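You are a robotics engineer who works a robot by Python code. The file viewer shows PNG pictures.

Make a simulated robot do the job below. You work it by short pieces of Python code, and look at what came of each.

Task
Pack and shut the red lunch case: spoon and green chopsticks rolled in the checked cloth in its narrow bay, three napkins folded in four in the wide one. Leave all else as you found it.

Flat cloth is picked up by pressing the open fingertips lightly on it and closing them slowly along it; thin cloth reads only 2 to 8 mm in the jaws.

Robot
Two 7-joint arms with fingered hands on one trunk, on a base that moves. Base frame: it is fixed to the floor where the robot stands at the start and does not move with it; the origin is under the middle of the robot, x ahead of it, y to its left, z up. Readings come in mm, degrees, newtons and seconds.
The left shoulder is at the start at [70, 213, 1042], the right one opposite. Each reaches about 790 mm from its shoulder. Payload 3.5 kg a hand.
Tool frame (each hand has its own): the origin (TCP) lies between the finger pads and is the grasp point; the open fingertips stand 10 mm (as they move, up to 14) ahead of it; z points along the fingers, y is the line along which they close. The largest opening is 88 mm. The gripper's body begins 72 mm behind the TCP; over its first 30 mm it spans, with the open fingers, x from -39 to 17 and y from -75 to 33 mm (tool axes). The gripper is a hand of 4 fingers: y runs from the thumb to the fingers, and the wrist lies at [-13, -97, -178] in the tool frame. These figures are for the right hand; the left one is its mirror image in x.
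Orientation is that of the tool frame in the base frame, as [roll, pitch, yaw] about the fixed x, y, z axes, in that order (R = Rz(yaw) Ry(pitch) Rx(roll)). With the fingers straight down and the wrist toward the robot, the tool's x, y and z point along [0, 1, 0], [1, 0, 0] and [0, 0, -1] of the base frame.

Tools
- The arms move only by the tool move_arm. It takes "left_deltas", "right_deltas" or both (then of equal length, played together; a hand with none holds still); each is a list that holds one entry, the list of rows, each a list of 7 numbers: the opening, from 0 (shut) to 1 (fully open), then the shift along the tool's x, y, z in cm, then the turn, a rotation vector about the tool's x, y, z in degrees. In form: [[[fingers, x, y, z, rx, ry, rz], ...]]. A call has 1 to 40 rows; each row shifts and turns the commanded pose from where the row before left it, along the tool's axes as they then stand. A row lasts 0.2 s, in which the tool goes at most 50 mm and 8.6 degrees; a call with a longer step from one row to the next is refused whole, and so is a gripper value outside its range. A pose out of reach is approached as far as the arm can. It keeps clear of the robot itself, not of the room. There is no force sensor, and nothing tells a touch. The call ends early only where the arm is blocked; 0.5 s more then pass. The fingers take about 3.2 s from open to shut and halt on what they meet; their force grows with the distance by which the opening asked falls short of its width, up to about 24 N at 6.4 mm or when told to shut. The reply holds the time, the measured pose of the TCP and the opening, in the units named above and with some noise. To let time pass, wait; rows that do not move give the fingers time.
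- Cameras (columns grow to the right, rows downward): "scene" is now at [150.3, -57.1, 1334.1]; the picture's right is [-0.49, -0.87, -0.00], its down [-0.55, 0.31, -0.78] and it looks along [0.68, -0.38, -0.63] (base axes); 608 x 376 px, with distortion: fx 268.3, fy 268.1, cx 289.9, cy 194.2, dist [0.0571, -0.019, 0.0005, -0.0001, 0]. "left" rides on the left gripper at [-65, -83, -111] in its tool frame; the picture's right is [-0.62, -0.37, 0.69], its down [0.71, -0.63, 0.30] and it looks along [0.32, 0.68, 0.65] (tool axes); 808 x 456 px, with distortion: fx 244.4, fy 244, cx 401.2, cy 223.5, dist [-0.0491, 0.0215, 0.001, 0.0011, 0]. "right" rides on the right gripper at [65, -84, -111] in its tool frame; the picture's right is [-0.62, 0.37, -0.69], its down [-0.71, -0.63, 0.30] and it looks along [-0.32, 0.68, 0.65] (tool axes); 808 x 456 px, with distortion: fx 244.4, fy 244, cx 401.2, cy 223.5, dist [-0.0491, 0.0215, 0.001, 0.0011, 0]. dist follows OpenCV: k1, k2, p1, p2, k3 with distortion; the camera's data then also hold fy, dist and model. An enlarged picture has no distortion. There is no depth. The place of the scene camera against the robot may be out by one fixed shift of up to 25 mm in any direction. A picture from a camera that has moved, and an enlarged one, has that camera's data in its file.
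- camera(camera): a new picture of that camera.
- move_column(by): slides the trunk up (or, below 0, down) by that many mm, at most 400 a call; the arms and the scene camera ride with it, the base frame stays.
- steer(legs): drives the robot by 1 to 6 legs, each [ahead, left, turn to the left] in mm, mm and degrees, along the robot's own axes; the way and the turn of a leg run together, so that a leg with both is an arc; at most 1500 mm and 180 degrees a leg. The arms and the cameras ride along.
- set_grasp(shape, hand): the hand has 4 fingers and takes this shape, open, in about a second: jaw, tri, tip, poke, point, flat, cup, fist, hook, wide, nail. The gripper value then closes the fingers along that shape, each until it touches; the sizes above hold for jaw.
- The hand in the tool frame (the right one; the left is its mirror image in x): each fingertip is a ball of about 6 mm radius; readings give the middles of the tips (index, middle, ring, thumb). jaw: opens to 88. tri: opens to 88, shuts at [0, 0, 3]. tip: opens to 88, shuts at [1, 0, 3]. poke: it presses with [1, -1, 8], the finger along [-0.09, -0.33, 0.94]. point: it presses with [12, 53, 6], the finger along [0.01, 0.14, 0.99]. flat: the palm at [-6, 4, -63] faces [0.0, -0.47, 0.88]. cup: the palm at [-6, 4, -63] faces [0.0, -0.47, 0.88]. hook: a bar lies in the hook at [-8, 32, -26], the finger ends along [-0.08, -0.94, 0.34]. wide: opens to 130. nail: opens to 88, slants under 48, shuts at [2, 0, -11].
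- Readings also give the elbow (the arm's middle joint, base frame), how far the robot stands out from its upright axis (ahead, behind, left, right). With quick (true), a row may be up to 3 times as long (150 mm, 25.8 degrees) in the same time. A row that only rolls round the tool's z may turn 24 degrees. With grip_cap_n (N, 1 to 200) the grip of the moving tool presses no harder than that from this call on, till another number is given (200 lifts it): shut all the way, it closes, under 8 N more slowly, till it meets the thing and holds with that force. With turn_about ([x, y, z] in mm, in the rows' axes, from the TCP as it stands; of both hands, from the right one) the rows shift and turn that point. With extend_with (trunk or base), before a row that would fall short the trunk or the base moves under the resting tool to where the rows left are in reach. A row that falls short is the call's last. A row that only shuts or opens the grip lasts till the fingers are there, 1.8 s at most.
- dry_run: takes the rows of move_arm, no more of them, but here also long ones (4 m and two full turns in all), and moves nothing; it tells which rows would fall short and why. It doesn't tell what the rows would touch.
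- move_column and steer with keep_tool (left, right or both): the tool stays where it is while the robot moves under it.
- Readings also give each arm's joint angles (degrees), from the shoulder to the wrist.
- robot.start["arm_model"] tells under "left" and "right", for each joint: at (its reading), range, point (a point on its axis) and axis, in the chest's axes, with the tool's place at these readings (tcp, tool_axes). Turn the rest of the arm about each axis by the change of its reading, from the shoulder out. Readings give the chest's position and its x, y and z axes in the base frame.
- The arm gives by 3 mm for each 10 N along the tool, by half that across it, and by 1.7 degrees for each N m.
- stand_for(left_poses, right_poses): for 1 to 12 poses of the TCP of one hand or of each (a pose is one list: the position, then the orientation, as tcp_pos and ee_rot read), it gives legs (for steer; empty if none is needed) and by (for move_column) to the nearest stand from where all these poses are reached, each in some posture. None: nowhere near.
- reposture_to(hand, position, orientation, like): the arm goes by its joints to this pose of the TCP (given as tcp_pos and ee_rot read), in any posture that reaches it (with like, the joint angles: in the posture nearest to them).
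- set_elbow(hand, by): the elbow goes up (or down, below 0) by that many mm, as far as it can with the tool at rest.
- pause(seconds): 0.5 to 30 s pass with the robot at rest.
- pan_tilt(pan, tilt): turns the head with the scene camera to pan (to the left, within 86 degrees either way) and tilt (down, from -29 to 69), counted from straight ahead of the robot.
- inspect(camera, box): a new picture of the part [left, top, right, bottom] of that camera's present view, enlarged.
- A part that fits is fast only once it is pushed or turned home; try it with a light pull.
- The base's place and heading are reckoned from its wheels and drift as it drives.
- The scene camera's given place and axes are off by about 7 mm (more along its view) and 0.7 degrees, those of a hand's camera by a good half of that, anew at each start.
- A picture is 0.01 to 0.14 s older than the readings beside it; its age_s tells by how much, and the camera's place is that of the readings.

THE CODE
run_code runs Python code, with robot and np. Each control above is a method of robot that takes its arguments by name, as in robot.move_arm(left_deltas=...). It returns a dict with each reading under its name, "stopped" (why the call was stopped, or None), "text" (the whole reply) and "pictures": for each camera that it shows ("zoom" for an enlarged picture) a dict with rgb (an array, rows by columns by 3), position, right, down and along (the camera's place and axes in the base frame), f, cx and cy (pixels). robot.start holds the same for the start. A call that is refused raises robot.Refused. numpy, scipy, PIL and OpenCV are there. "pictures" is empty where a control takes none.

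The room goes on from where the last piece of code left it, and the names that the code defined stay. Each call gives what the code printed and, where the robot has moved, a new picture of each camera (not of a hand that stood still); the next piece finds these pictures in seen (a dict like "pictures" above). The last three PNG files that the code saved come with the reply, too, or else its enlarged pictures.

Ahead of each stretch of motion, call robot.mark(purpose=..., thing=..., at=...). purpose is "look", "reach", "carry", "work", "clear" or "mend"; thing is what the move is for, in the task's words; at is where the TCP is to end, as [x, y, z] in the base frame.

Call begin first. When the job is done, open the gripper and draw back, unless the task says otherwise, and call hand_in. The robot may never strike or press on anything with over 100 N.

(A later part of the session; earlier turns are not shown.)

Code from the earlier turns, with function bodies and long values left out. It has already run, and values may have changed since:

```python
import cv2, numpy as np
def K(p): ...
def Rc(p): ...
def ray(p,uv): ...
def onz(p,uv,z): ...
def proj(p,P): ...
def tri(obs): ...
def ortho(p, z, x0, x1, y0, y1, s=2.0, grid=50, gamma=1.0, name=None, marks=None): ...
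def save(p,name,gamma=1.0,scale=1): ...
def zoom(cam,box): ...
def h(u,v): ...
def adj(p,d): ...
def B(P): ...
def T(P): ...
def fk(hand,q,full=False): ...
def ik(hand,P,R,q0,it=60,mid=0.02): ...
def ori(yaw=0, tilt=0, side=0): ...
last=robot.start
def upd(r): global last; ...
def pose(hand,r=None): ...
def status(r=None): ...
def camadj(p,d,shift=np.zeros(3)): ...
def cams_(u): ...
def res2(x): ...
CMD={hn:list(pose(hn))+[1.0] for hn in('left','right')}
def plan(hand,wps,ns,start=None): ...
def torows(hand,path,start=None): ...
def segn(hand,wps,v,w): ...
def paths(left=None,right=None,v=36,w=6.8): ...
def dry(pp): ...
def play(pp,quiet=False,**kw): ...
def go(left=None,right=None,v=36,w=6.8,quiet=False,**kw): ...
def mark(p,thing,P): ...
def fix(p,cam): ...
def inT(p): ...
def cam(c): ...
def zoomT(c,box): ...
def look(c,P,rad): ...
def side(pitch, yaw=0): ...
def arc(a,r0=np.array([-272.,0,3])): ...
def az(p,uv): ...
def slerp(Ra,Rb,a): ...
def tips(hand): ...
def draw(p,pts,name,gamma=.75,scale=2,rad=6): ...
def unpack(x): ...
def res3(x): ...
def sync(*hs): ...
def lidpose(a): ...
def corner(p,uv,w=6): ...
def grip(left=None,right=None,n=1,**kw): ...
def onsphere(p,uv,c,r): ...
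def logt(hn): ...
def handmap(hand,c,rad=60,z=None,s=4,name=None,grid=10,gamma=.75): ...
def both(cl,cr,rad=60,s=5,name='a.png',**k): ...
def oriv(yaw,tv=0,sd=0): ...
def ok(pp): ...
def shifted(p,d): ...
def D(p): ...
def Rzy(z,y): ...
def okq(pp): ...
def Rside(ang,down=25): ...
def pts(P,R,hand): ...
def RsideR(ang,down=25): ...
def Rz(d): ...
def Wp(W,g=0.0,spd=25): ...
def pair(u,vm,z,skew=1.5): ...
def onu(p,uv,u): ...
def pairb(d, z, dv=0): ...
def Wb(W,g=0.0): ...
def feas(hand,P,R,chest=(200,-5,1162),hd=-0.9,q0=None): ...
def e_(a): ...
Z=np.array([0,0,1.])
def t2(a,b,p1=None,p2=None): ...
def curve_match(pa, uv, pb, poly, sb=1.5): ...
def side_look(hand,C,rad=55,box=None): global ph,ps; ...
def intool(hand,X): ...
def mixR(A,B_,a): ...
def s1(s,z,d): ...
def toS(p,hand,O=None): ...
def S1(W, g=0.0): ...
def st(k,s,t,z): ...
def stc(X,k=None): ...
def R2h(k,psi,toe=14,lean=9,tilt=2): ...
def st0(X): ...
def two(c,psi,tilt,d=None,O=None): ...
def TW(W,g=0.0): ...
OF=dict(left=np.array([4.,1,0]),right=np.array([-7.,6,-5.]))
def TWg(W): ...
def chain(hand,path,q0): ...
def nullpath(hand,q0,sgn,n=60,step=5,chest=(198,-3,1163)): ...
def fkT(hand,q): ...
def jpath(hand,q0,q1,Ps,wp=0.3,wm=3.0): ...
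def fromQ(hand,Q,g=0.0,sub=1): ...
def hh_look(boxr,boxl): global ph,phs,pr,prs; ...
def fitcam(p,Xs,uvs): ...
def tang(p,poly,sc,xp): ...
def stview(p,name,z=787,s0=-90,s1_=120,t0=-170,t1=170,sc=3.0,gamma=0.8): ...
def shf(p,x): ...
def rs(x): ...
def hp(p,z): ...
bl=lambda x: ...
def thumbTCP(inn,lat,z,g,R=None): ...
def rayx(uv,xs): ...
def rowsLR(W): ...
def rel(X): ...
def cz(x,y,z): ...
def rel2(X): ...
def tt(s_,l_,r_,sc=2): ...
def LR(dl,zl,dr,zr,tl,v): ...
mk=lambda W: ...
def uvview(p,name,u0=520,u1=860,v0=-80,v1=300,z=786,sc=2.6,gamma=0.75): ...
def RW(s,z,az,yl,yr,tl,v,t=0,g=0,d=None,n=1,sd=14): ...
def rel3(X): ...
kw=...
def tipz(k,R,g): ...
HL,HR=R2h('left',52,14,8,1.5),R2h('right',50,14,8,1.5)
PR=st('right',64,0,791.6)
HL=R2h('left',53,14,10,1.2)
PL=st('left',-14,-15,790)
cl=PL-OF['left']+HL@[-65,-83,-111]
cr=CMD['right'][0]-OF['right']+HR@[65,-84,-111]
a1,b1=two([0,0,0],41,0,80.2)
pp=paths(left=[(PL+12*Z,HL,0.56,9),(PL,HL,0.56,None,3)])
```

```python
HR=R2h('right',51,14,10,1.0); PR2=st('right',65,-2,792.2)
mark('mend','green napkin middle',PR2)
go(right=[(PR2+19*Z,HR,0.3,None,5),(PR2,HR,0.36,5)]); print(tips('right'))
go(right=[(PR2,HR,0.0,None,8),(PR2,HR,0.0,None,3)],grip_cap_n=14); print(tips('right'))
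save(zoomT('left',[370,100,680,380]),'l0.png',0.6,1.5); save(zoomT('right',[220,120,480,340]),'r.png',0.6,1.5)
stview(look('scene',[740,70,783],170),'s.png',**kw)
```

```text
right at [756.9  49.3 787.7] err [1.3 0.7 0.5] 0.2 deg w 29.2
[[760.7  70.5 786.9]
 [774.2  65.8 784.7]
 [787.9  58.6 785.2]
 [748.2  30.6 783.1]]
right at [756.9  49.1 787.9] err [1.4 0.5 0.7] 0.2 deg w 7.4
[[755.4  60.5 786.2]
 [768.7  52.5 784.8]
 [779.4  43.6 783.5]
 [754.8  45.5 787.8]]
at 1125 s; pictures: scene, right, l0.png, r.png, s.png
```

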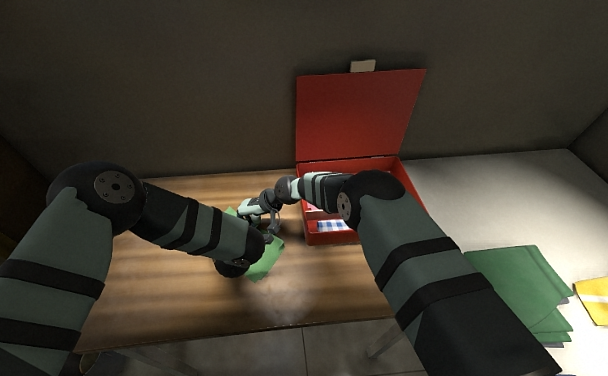

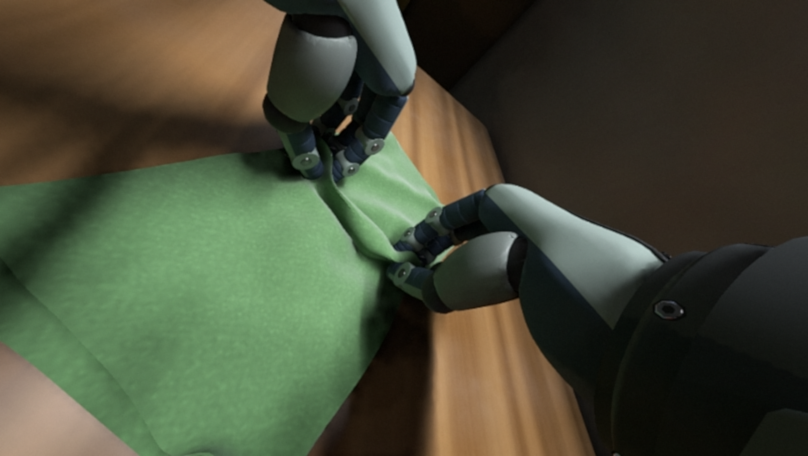

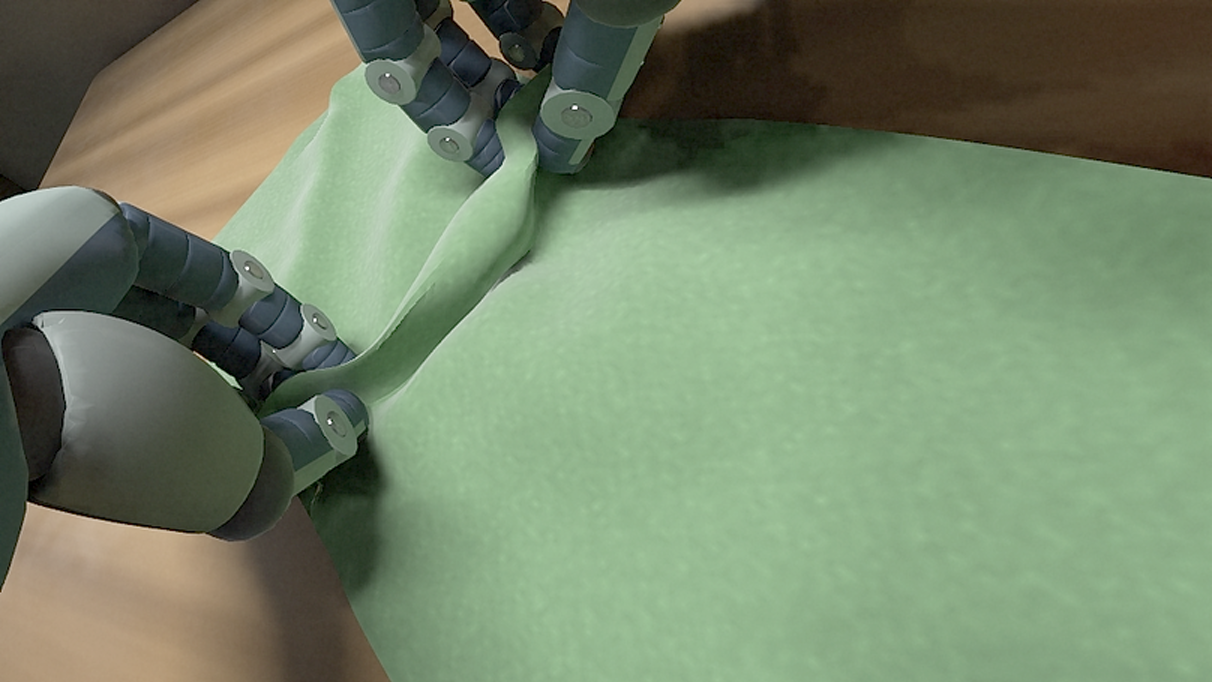

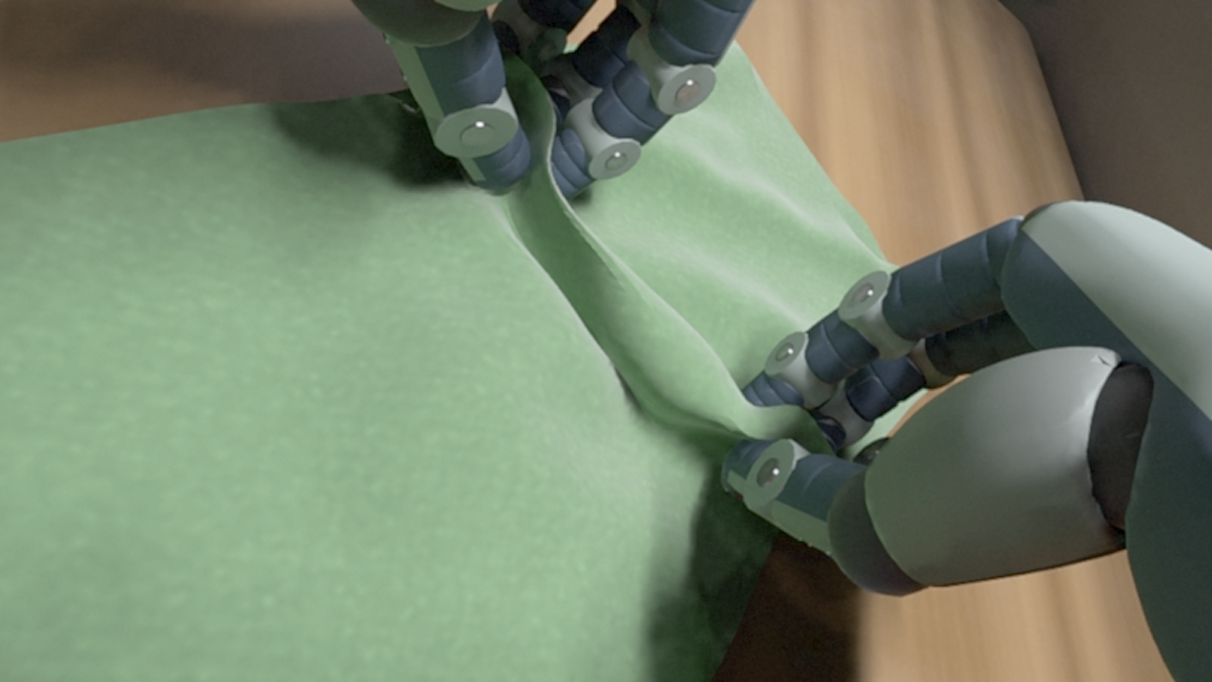

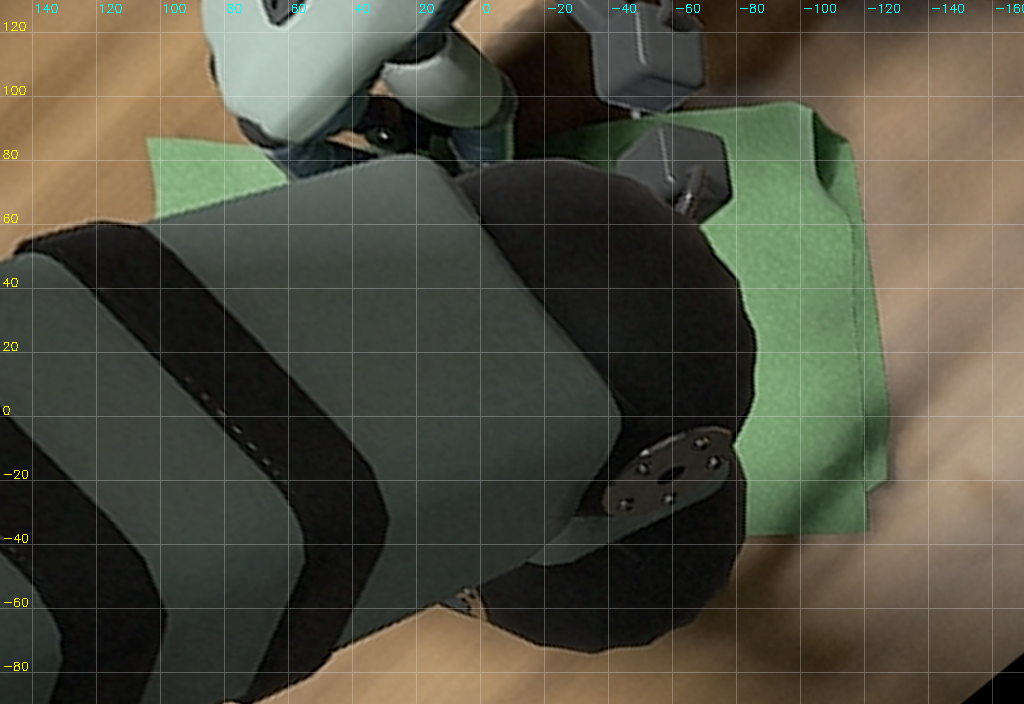

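```python
a_,b_=PL-OF['left'],PR2-OF['right']; c0=(a_+b_)/2; DH=np.linalg.norm((a_-b_)[:2])+1.5; psi0=np.degrees(np.arctan2(*(a_-b_)[1::-1]))-90; print(DH,psi0,c0)
W=[([c0[0],c0[1],822],53,1,8),([c0[0],c0[1],880],50,1,14),([c0[0]+4,c0[1]-8,958],40,3,18)]
pp=paths(**TW(W)); print(len(pp['left']))
if ok(pp):
    mark('work','green napkin (second fold)',two(*W[-1][:3])[1][0]); play(pp)
    ps=look('scene',[c0[0],c0[1]-8,870],120); save(ps,'s.png',0.65,2)
    pl=zoomT('left',[380,120,700,370]); save(pl,'l.png',0.7,1.5)
    pr=zoomT('right',[200,120,440,420]); save(pr,'r.png',0.7,1.5)
```

```text
81.56247560499234 54.34467190209969 [730.   66.  791.1]
15
left at [710.6  91.2 958. ] err [-1.2  1.   0. ] 0.3 deg w 6.6
right at [752.9  33.3 952.9] err [-0.3  0.6 -0.1] 0.3 deg w 7.0
at 1132 s; pictures: scene, right, left, s.png, l.png, r.png
```

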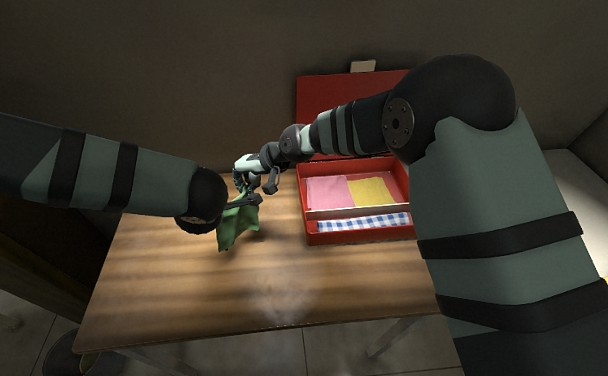

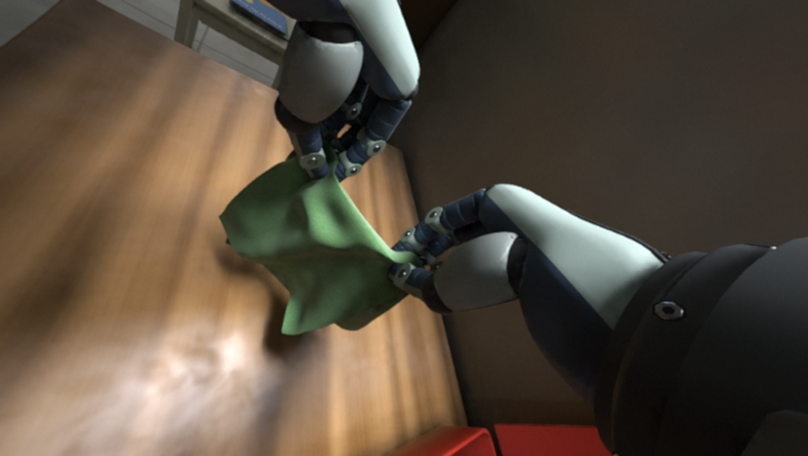

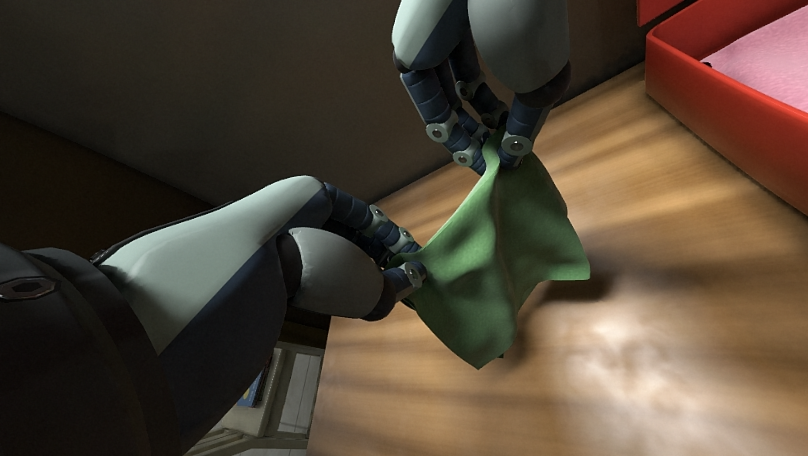

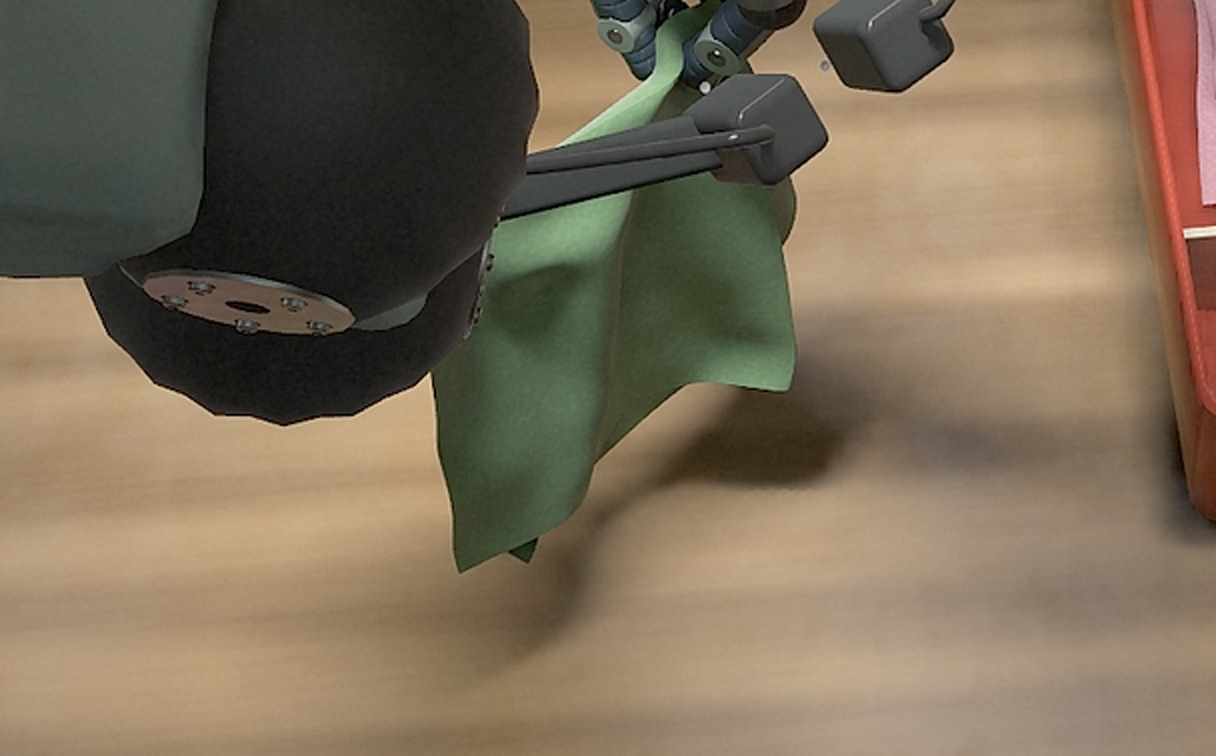

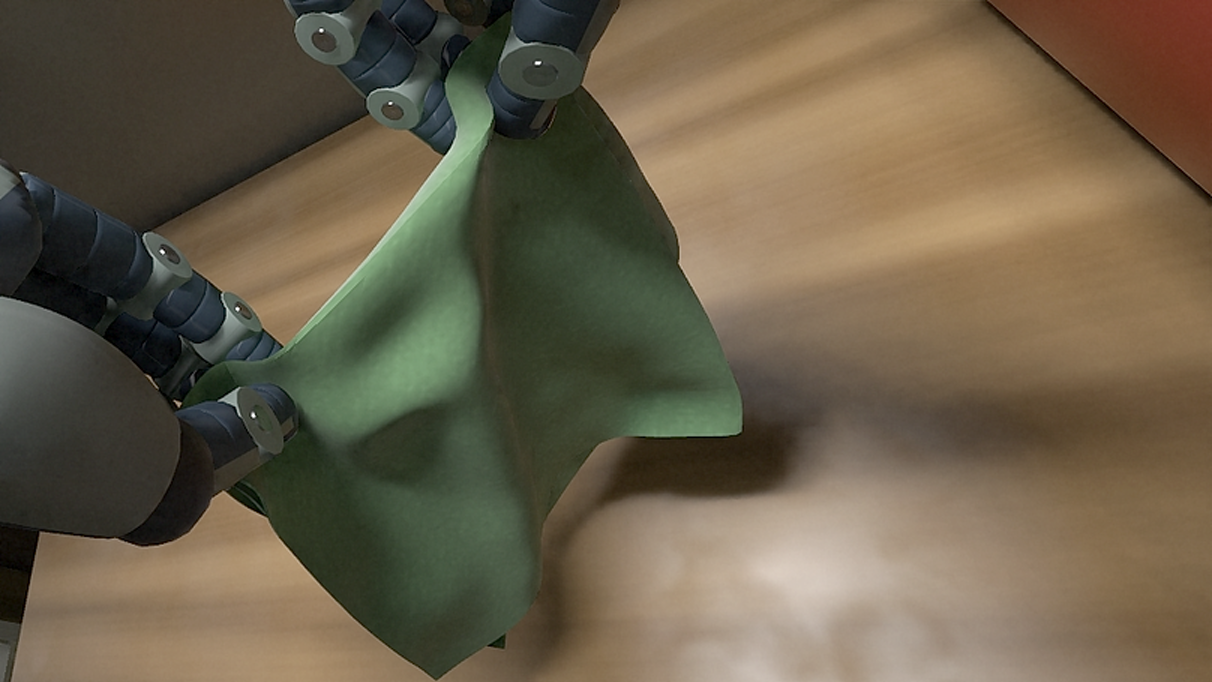

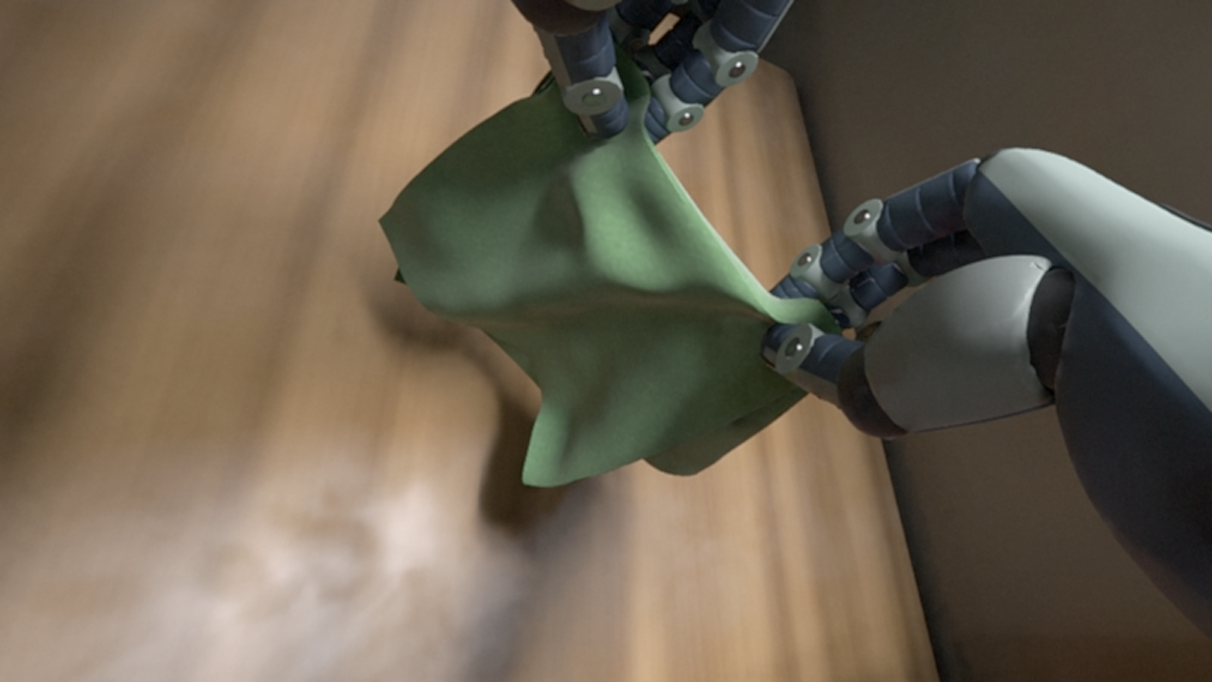

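```python
v_=-205
W=[([742,20,992],16,8,22),([752,-45,1000],0,14,18)]
pp=paths(**TW(W)); print(len(pp['left']))
if ok(pp):
    mark('carry','green napkin',two([914,v_,824],0,22)[1][0]); play(pp)
    upd(robot.steer(legs=[[30,-73,0]])); sync(); CMD['left'][2]=CMD['right'][2]=0.0; status()
    CH=T(last['chest position'])
    ps=look('scene',[820,-240,830],170); save(ps,'s.png',0.7,2)
    save(cam('right'),'r.png',0.7,1.5); save(cam('left'),'l.png',0.7,1.5)
```

```text
8
left at [ 755.1   -2.6 1000. ] err [-0.9  0.7  0. ] 0.0 deg w 6.6
right at [745.2 -78.2 994.6] err [ 0.2  1.6 -0.4] 0.3 deg w 7.0
left [783.7 -78.1 999.9] z [0.24, -0.17, -0.96] y [0.93, -0.24, 0.28] w 6.6 jaw q [125.0, 16.0, 53.0, 109.0, 36.0, 27.0, -14.0] elb [ 547.  192. 1313.]
right [ 773.8 -153.9  995. ] z [0.24, 0.17, -0.96] y [0.93, 0.23, 0.28] w 7.0 jaw q [144.0, -4.0, 10.0, 117.0, -8.0, 25.0, -4.0] elb [ 485. -264. 1385.]
t 1136.9 stopped None chest [ 228.3  -75.3 1163.1] base [199.3, -126.9, -15.4]
at 1137 s; pictures: scene, right, left, s.png, r.png, l.png
```

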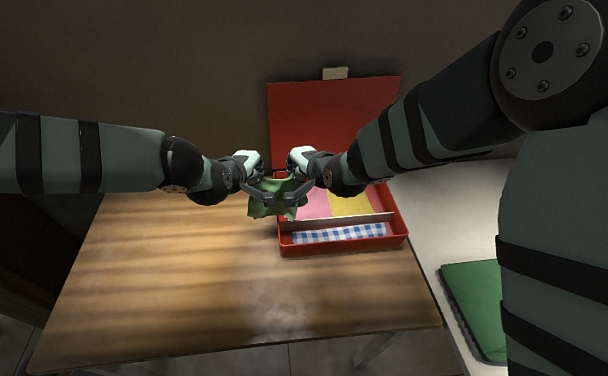

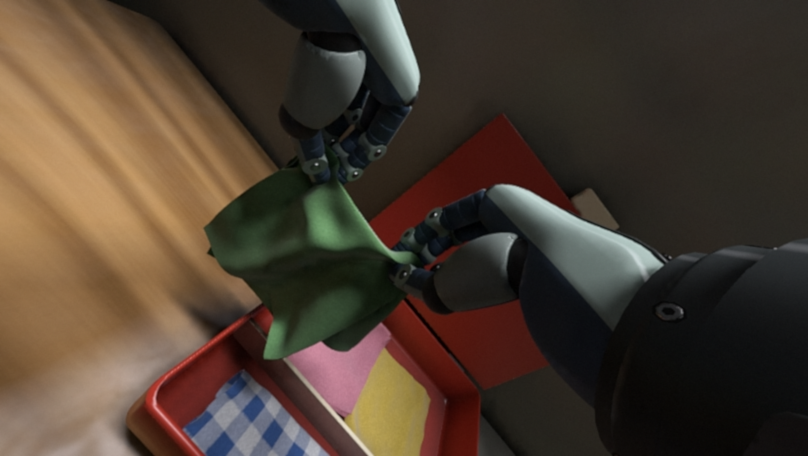

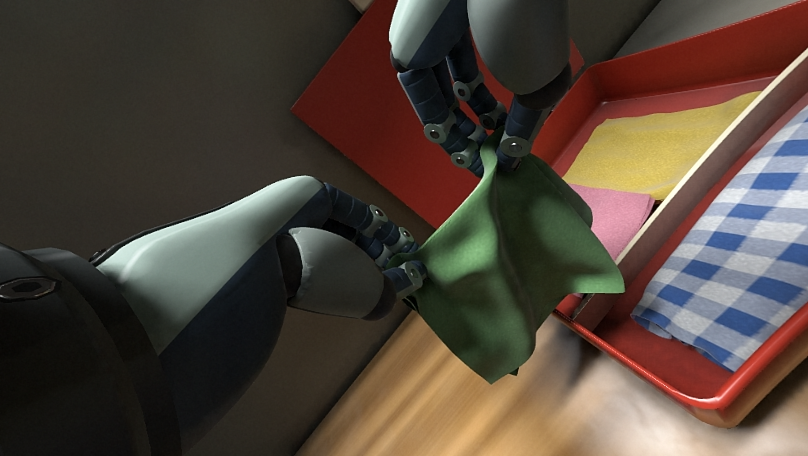

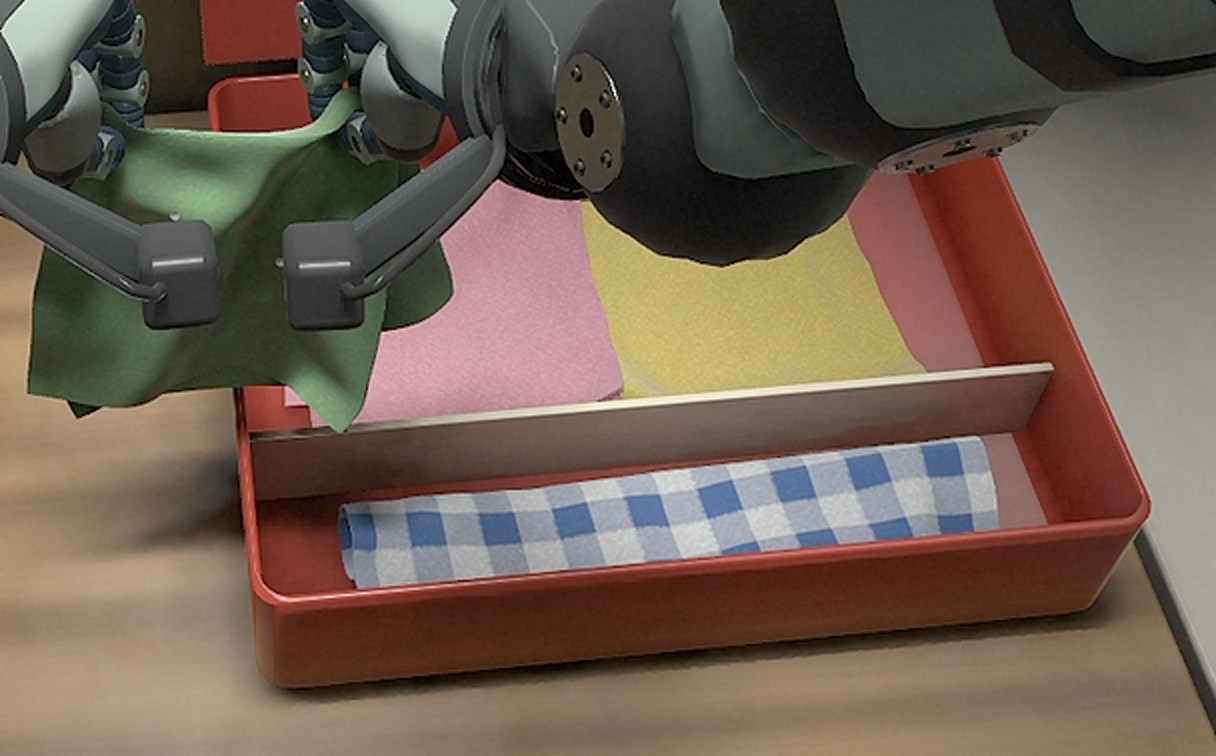

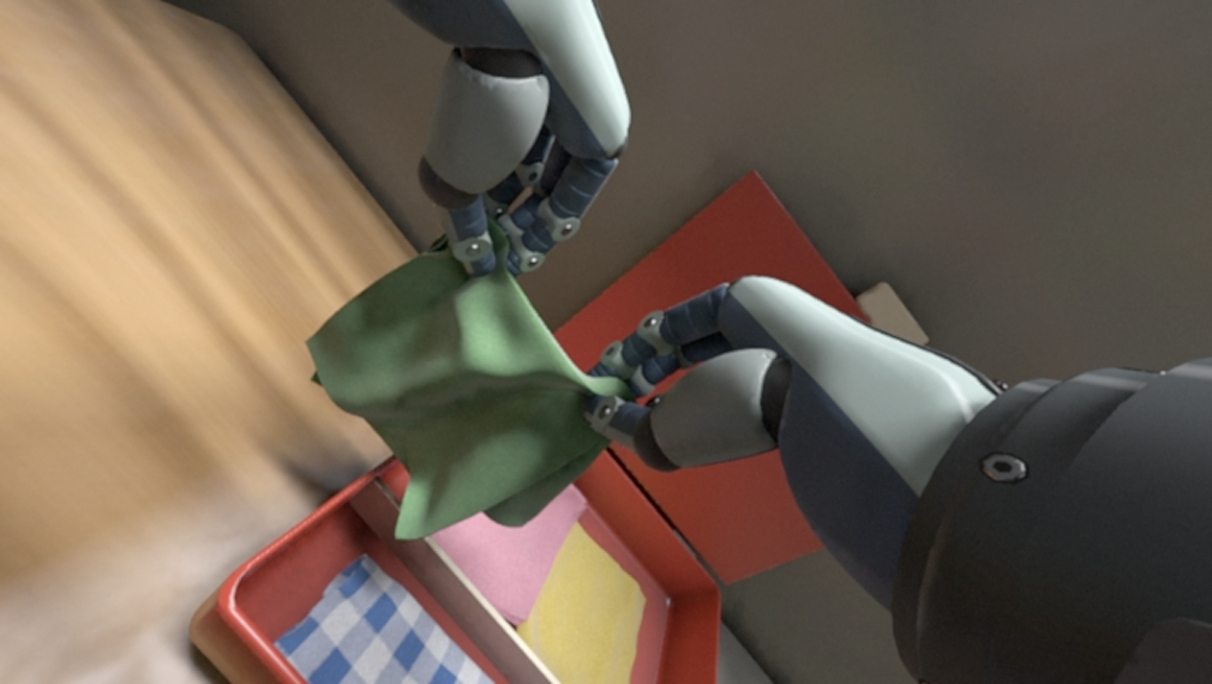

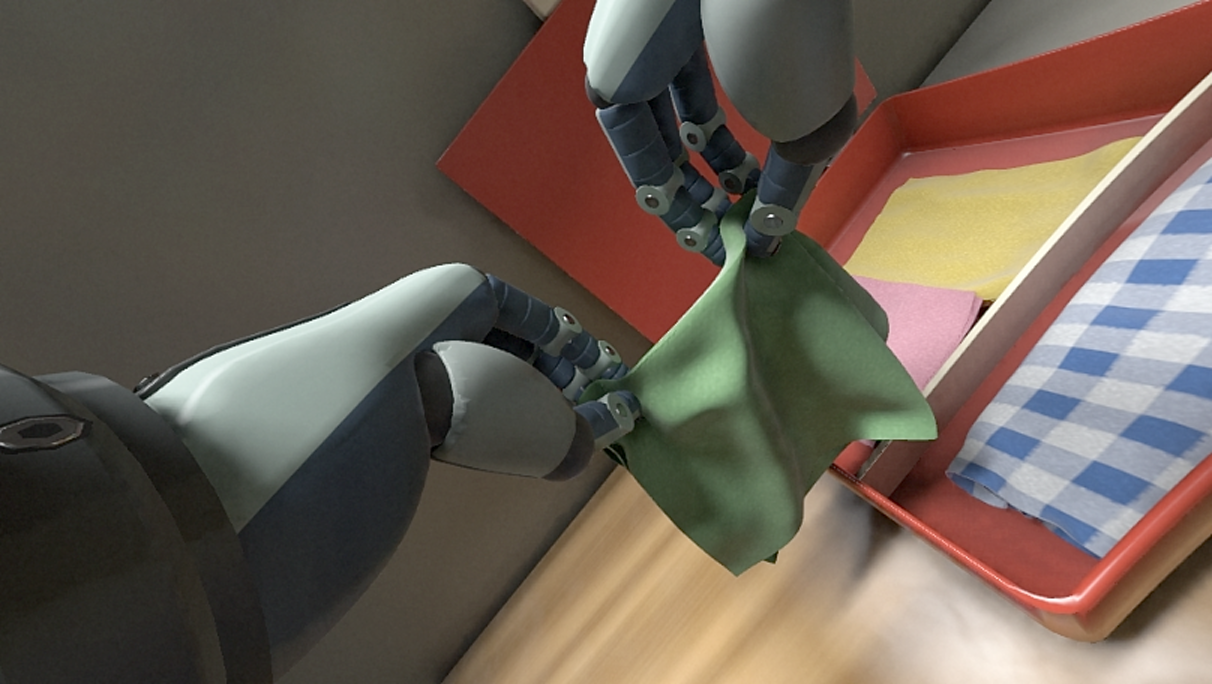

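```python
pl_=toS(cam('left'),'left',OF); pr_=toS(cam('right'),'right',OF)
cN=(pose('left')[0]-OF['left']+pose('right')[0]-OF['right'])/2; print(cN)
for nm,x in dict(nearL=((28,390),(737,575),(306,343)),innerL=((80,418),(775,562),(311,379)),nearR=((345,432),(937,438),(396,538)),farR=((440,312),(888,335),(520,526)),farR2=((388,331),None,(487,514))).items():
    r_=tt(*x); print(nm,r_,(r_[0]-cN).round(0))
print('divider',onz(ps,h(252,437),831),onz(ps,h(1052,366),831))
print('rim front',onz(ps,h(300,600),852),onz(ps,h(1110,522),852),'left rim',onz(ps,h(245,450),852),onz(ps,h(213,110),852),'back',onz(ps,h(260,78),852))
print('roll',onz(ps,h(345,505),808),onz(ps,h(975,438),808))
```

```text
[ 780.2 -119.5 1000. ]
nearL (array([770.9, -38.6, 879.8]), [2.2, 1.4, 2.3]) [  -9.   81. -120.]
innerL (array([765.9, -55.8, 868.4]), [1.2, 0.8, 1.3]) [ -14.   64. -132.]
nearR (array([ 740. , -150.5,  885. ]), [1.1, 0.8, 1.8]) [ -40.  -31. -115.]
farR (array([ 781.7, -189.9,  896.4]), [1.6, 5.2, 6.8]) [   2.  -70. -104.]
farR2 (array([ 747.9, -165.6,  936.2]), [2.6, 2.6]) [-32. -46. -64.]
divider [ 777.6 -117.7  831. ] [ 778.3 -435.8  831. ]
rim front [ 694.4 -128.7  852. ] [ 695.6 -421.4  852. ] left rim [ 758.3 -114.2  852. ] [ 931.8 -113.6  852. ] back [ 948.8 -135.1  852. ]
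roll [ 757.6 -151.7  808. ] [ 762.5 -405.5  808. ]
at 1137 s; pictures: none, as the robot has not moved
```

```python
v_=-213
Wa=[([752,v_+14,992],0,14,20),([743,v_,942],0,14,13),([790,v_,932],0,14,12),([835,v_,913],0,16,12)]
Wb2=[([872,v_,883],0,19,12),([899,v_,847],0,22,12),([915,v_,823],0,22,8)]
if ok(paths(**TW(Wa+Wb2))):
    mark('carry','green napkin',two(*Wb2[-1][:3])[1][0]); play(paths(**TW(Wa)))
    save(cam('left'),'l.png',0.7,1.5); save(cam('right'),'r.png',0.7,1.5); ps=look('scene',[800,v_,860],110); save(ps,'s.png',0.6,2)
```

```text
left at [ 839.4 -170.9  912.7] err [ 0.4  0.4 -0.3] 0.2 deg w 6.6
right at [ 827.6 -247.8  908. ] err [-0.4  0.   0. ] 0.2 deg w 7.0
at 1143 s; pictures: scene, right, left, l.png, r.png, s.png
```

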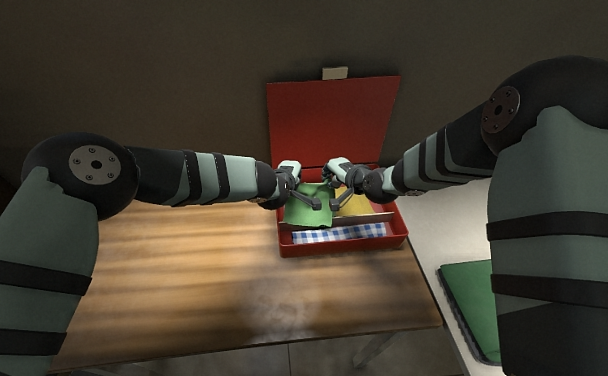

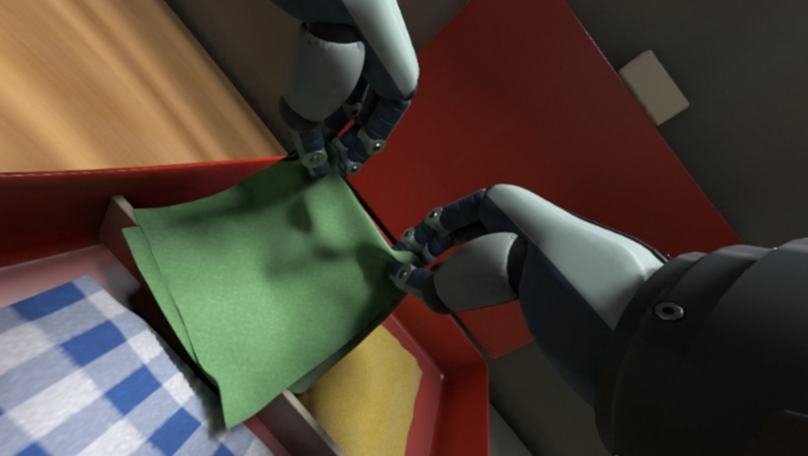

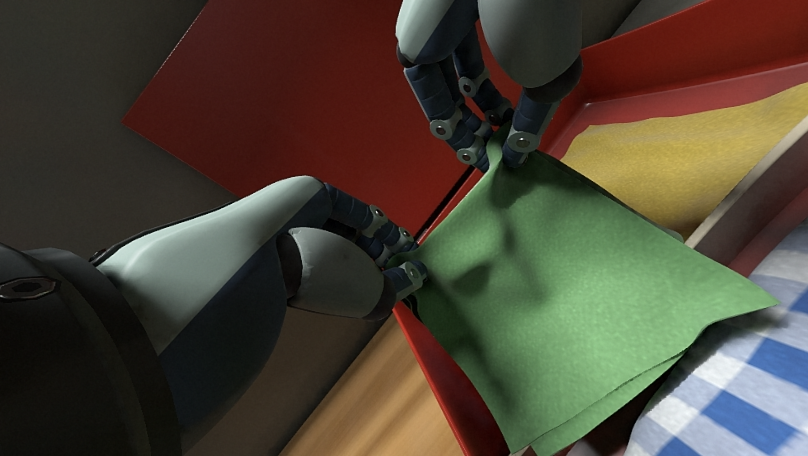

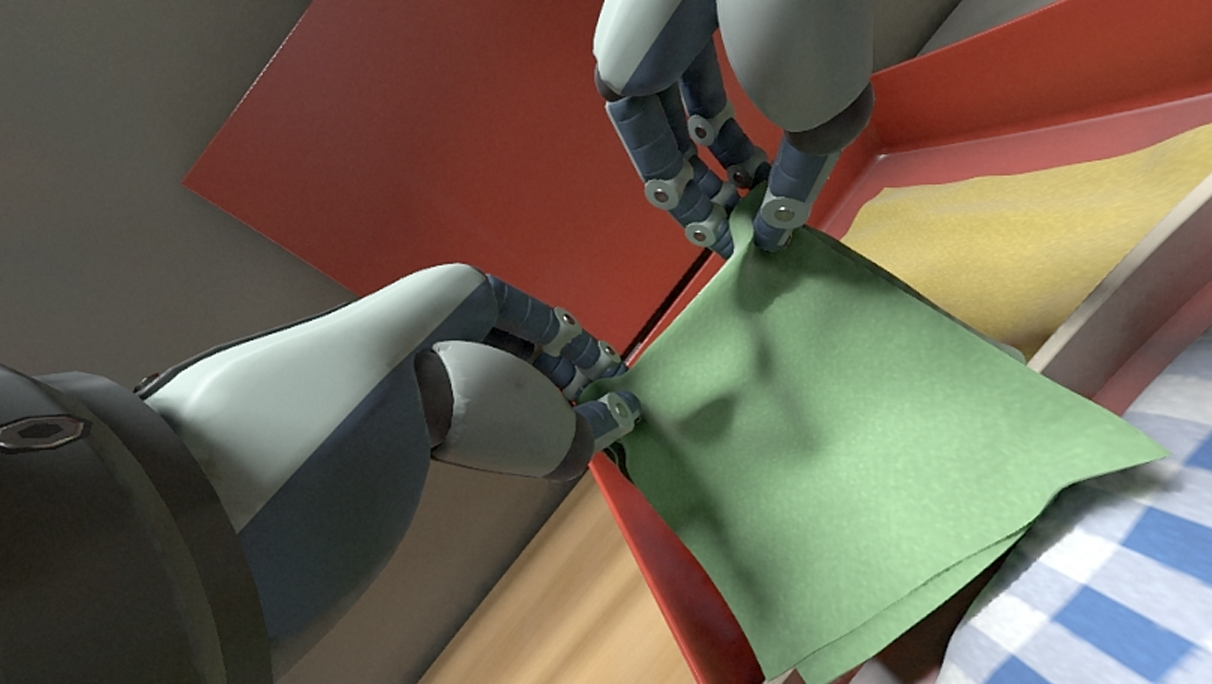

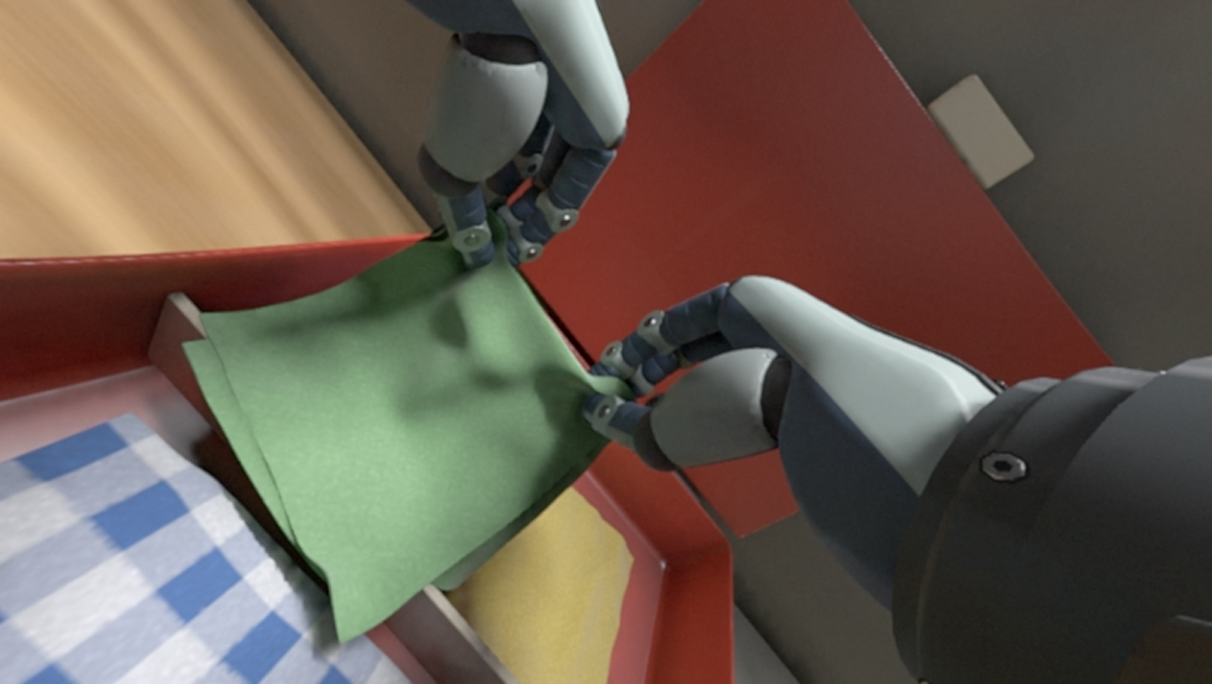

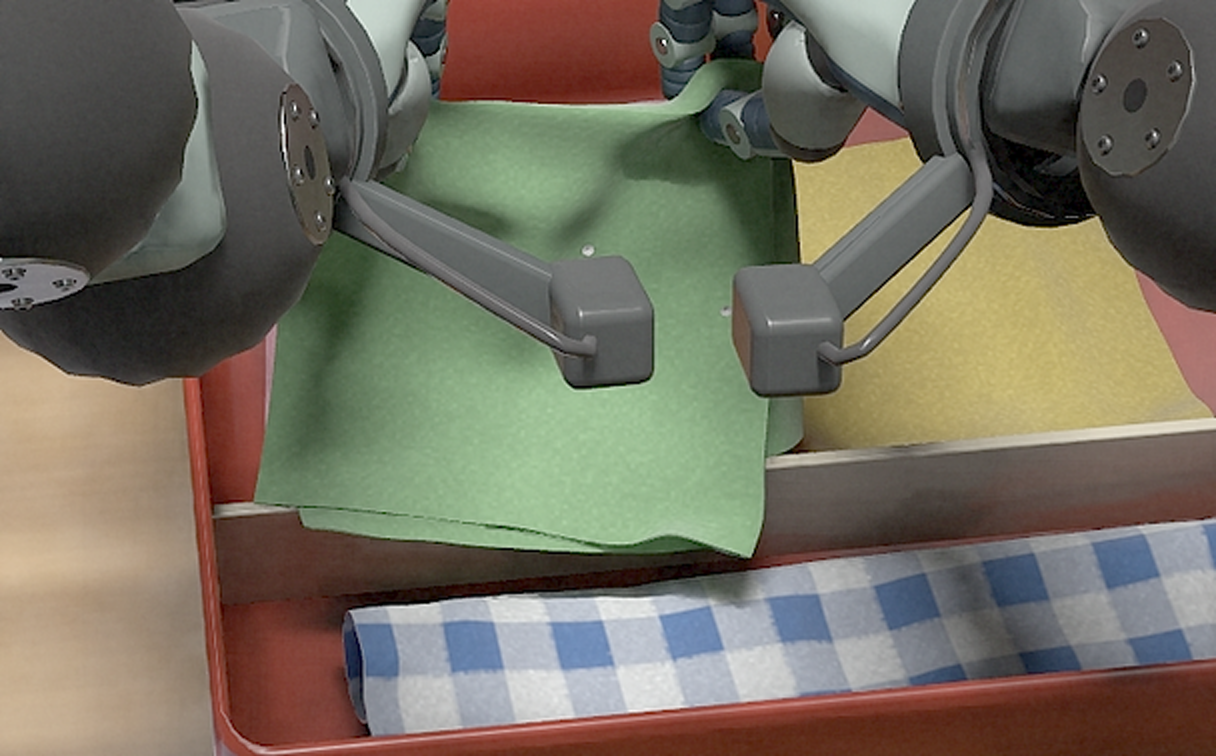

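```python
pl_=toS(cam('left'),'left',OF); pr_=toS(cam('right'),'right',OF)
for nm,x in dict(lowR=((800,445),(1024,357),(456,585)),lowR2=((768,457),None,(436,588)),upR=((752,557),(1168,455),(340,641)),upL=((256,501),(763,678),(202,313))).items():
    print(nm,tt(*x))
save(zoomT('right',[240,300,400,440]),'r.png',0.5,1.5); save(zoomT('left',[530,130,730,280]),'l.png',0.5,1.5)
```

```text
lowR (array([ 783.3, -273.9,  831.9]), [1.3, 2.0, 3.3])
lowR2 (array([ 783.2, -268.2,  826. ]), [2.3, 2.3])
upR (array([ 749.6, -254.7,  831.8]), [1.0, 1.0, 1.2])
upL (array([ 780. , -128. ,  831.7]), [0.7, 0.7, 0.6])
at 1143 s; pictures: r.png, l.png
```

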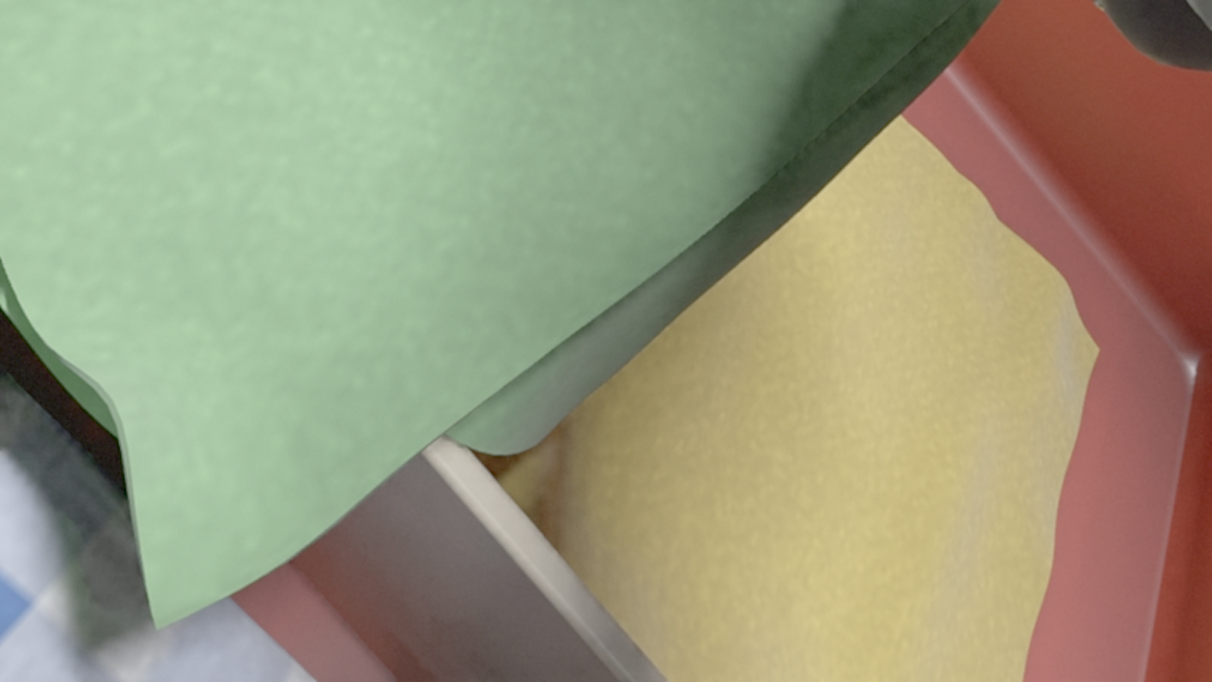

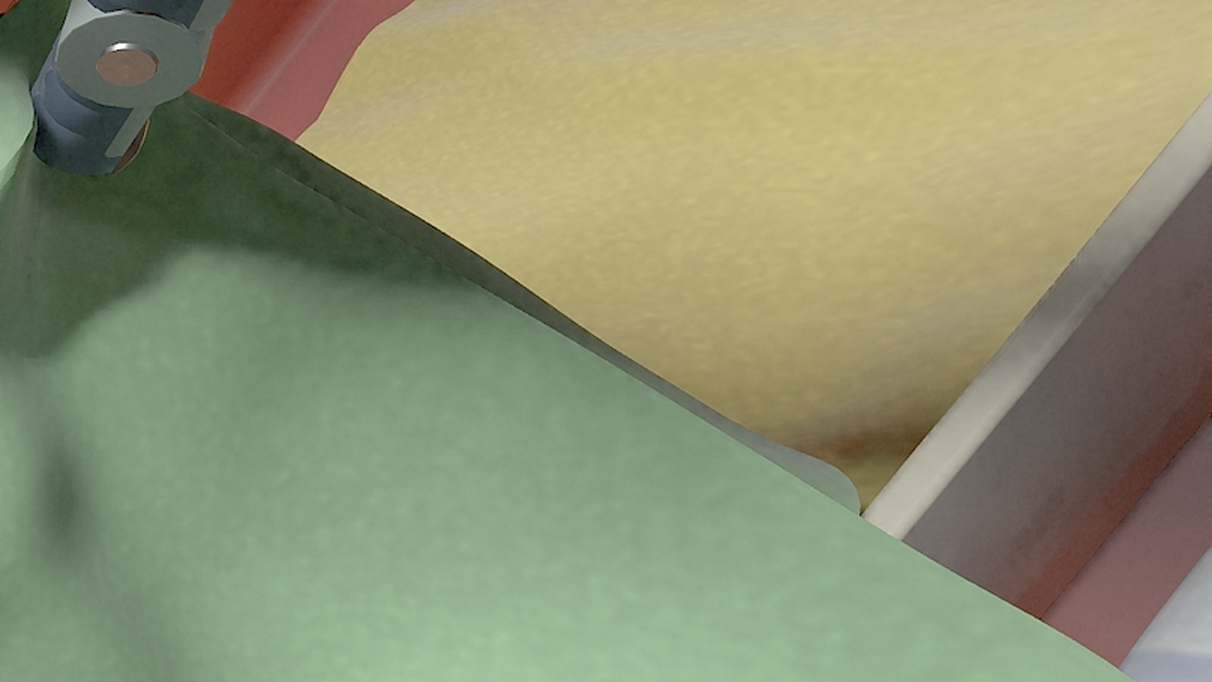

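```python
Wb2=[([860,v_,884],0,19,12),([893,v_,848],0,22,12),([914,v_,823],0,22,8)]
go(**TW(Wb2))
save(cam('left'),'l.png',0.7,1.5); save(cam('right'),'r.png',0.7,1.5); ps=look('scene',[850,v_,810],110); save(ps,'s.png',0.6,2)
```

```text
left at [ 918.8 -171.1  823.5] err [0.8 0.1 0.5] 0.2 deg w 6.6
right at [ 906.7 -247.9  818.2] err [-0.3 -0.1  0.2] 0.3 deg w 7.0
at 1147 s; pictures: scene, right, left, l.png, r.png, s.png
```

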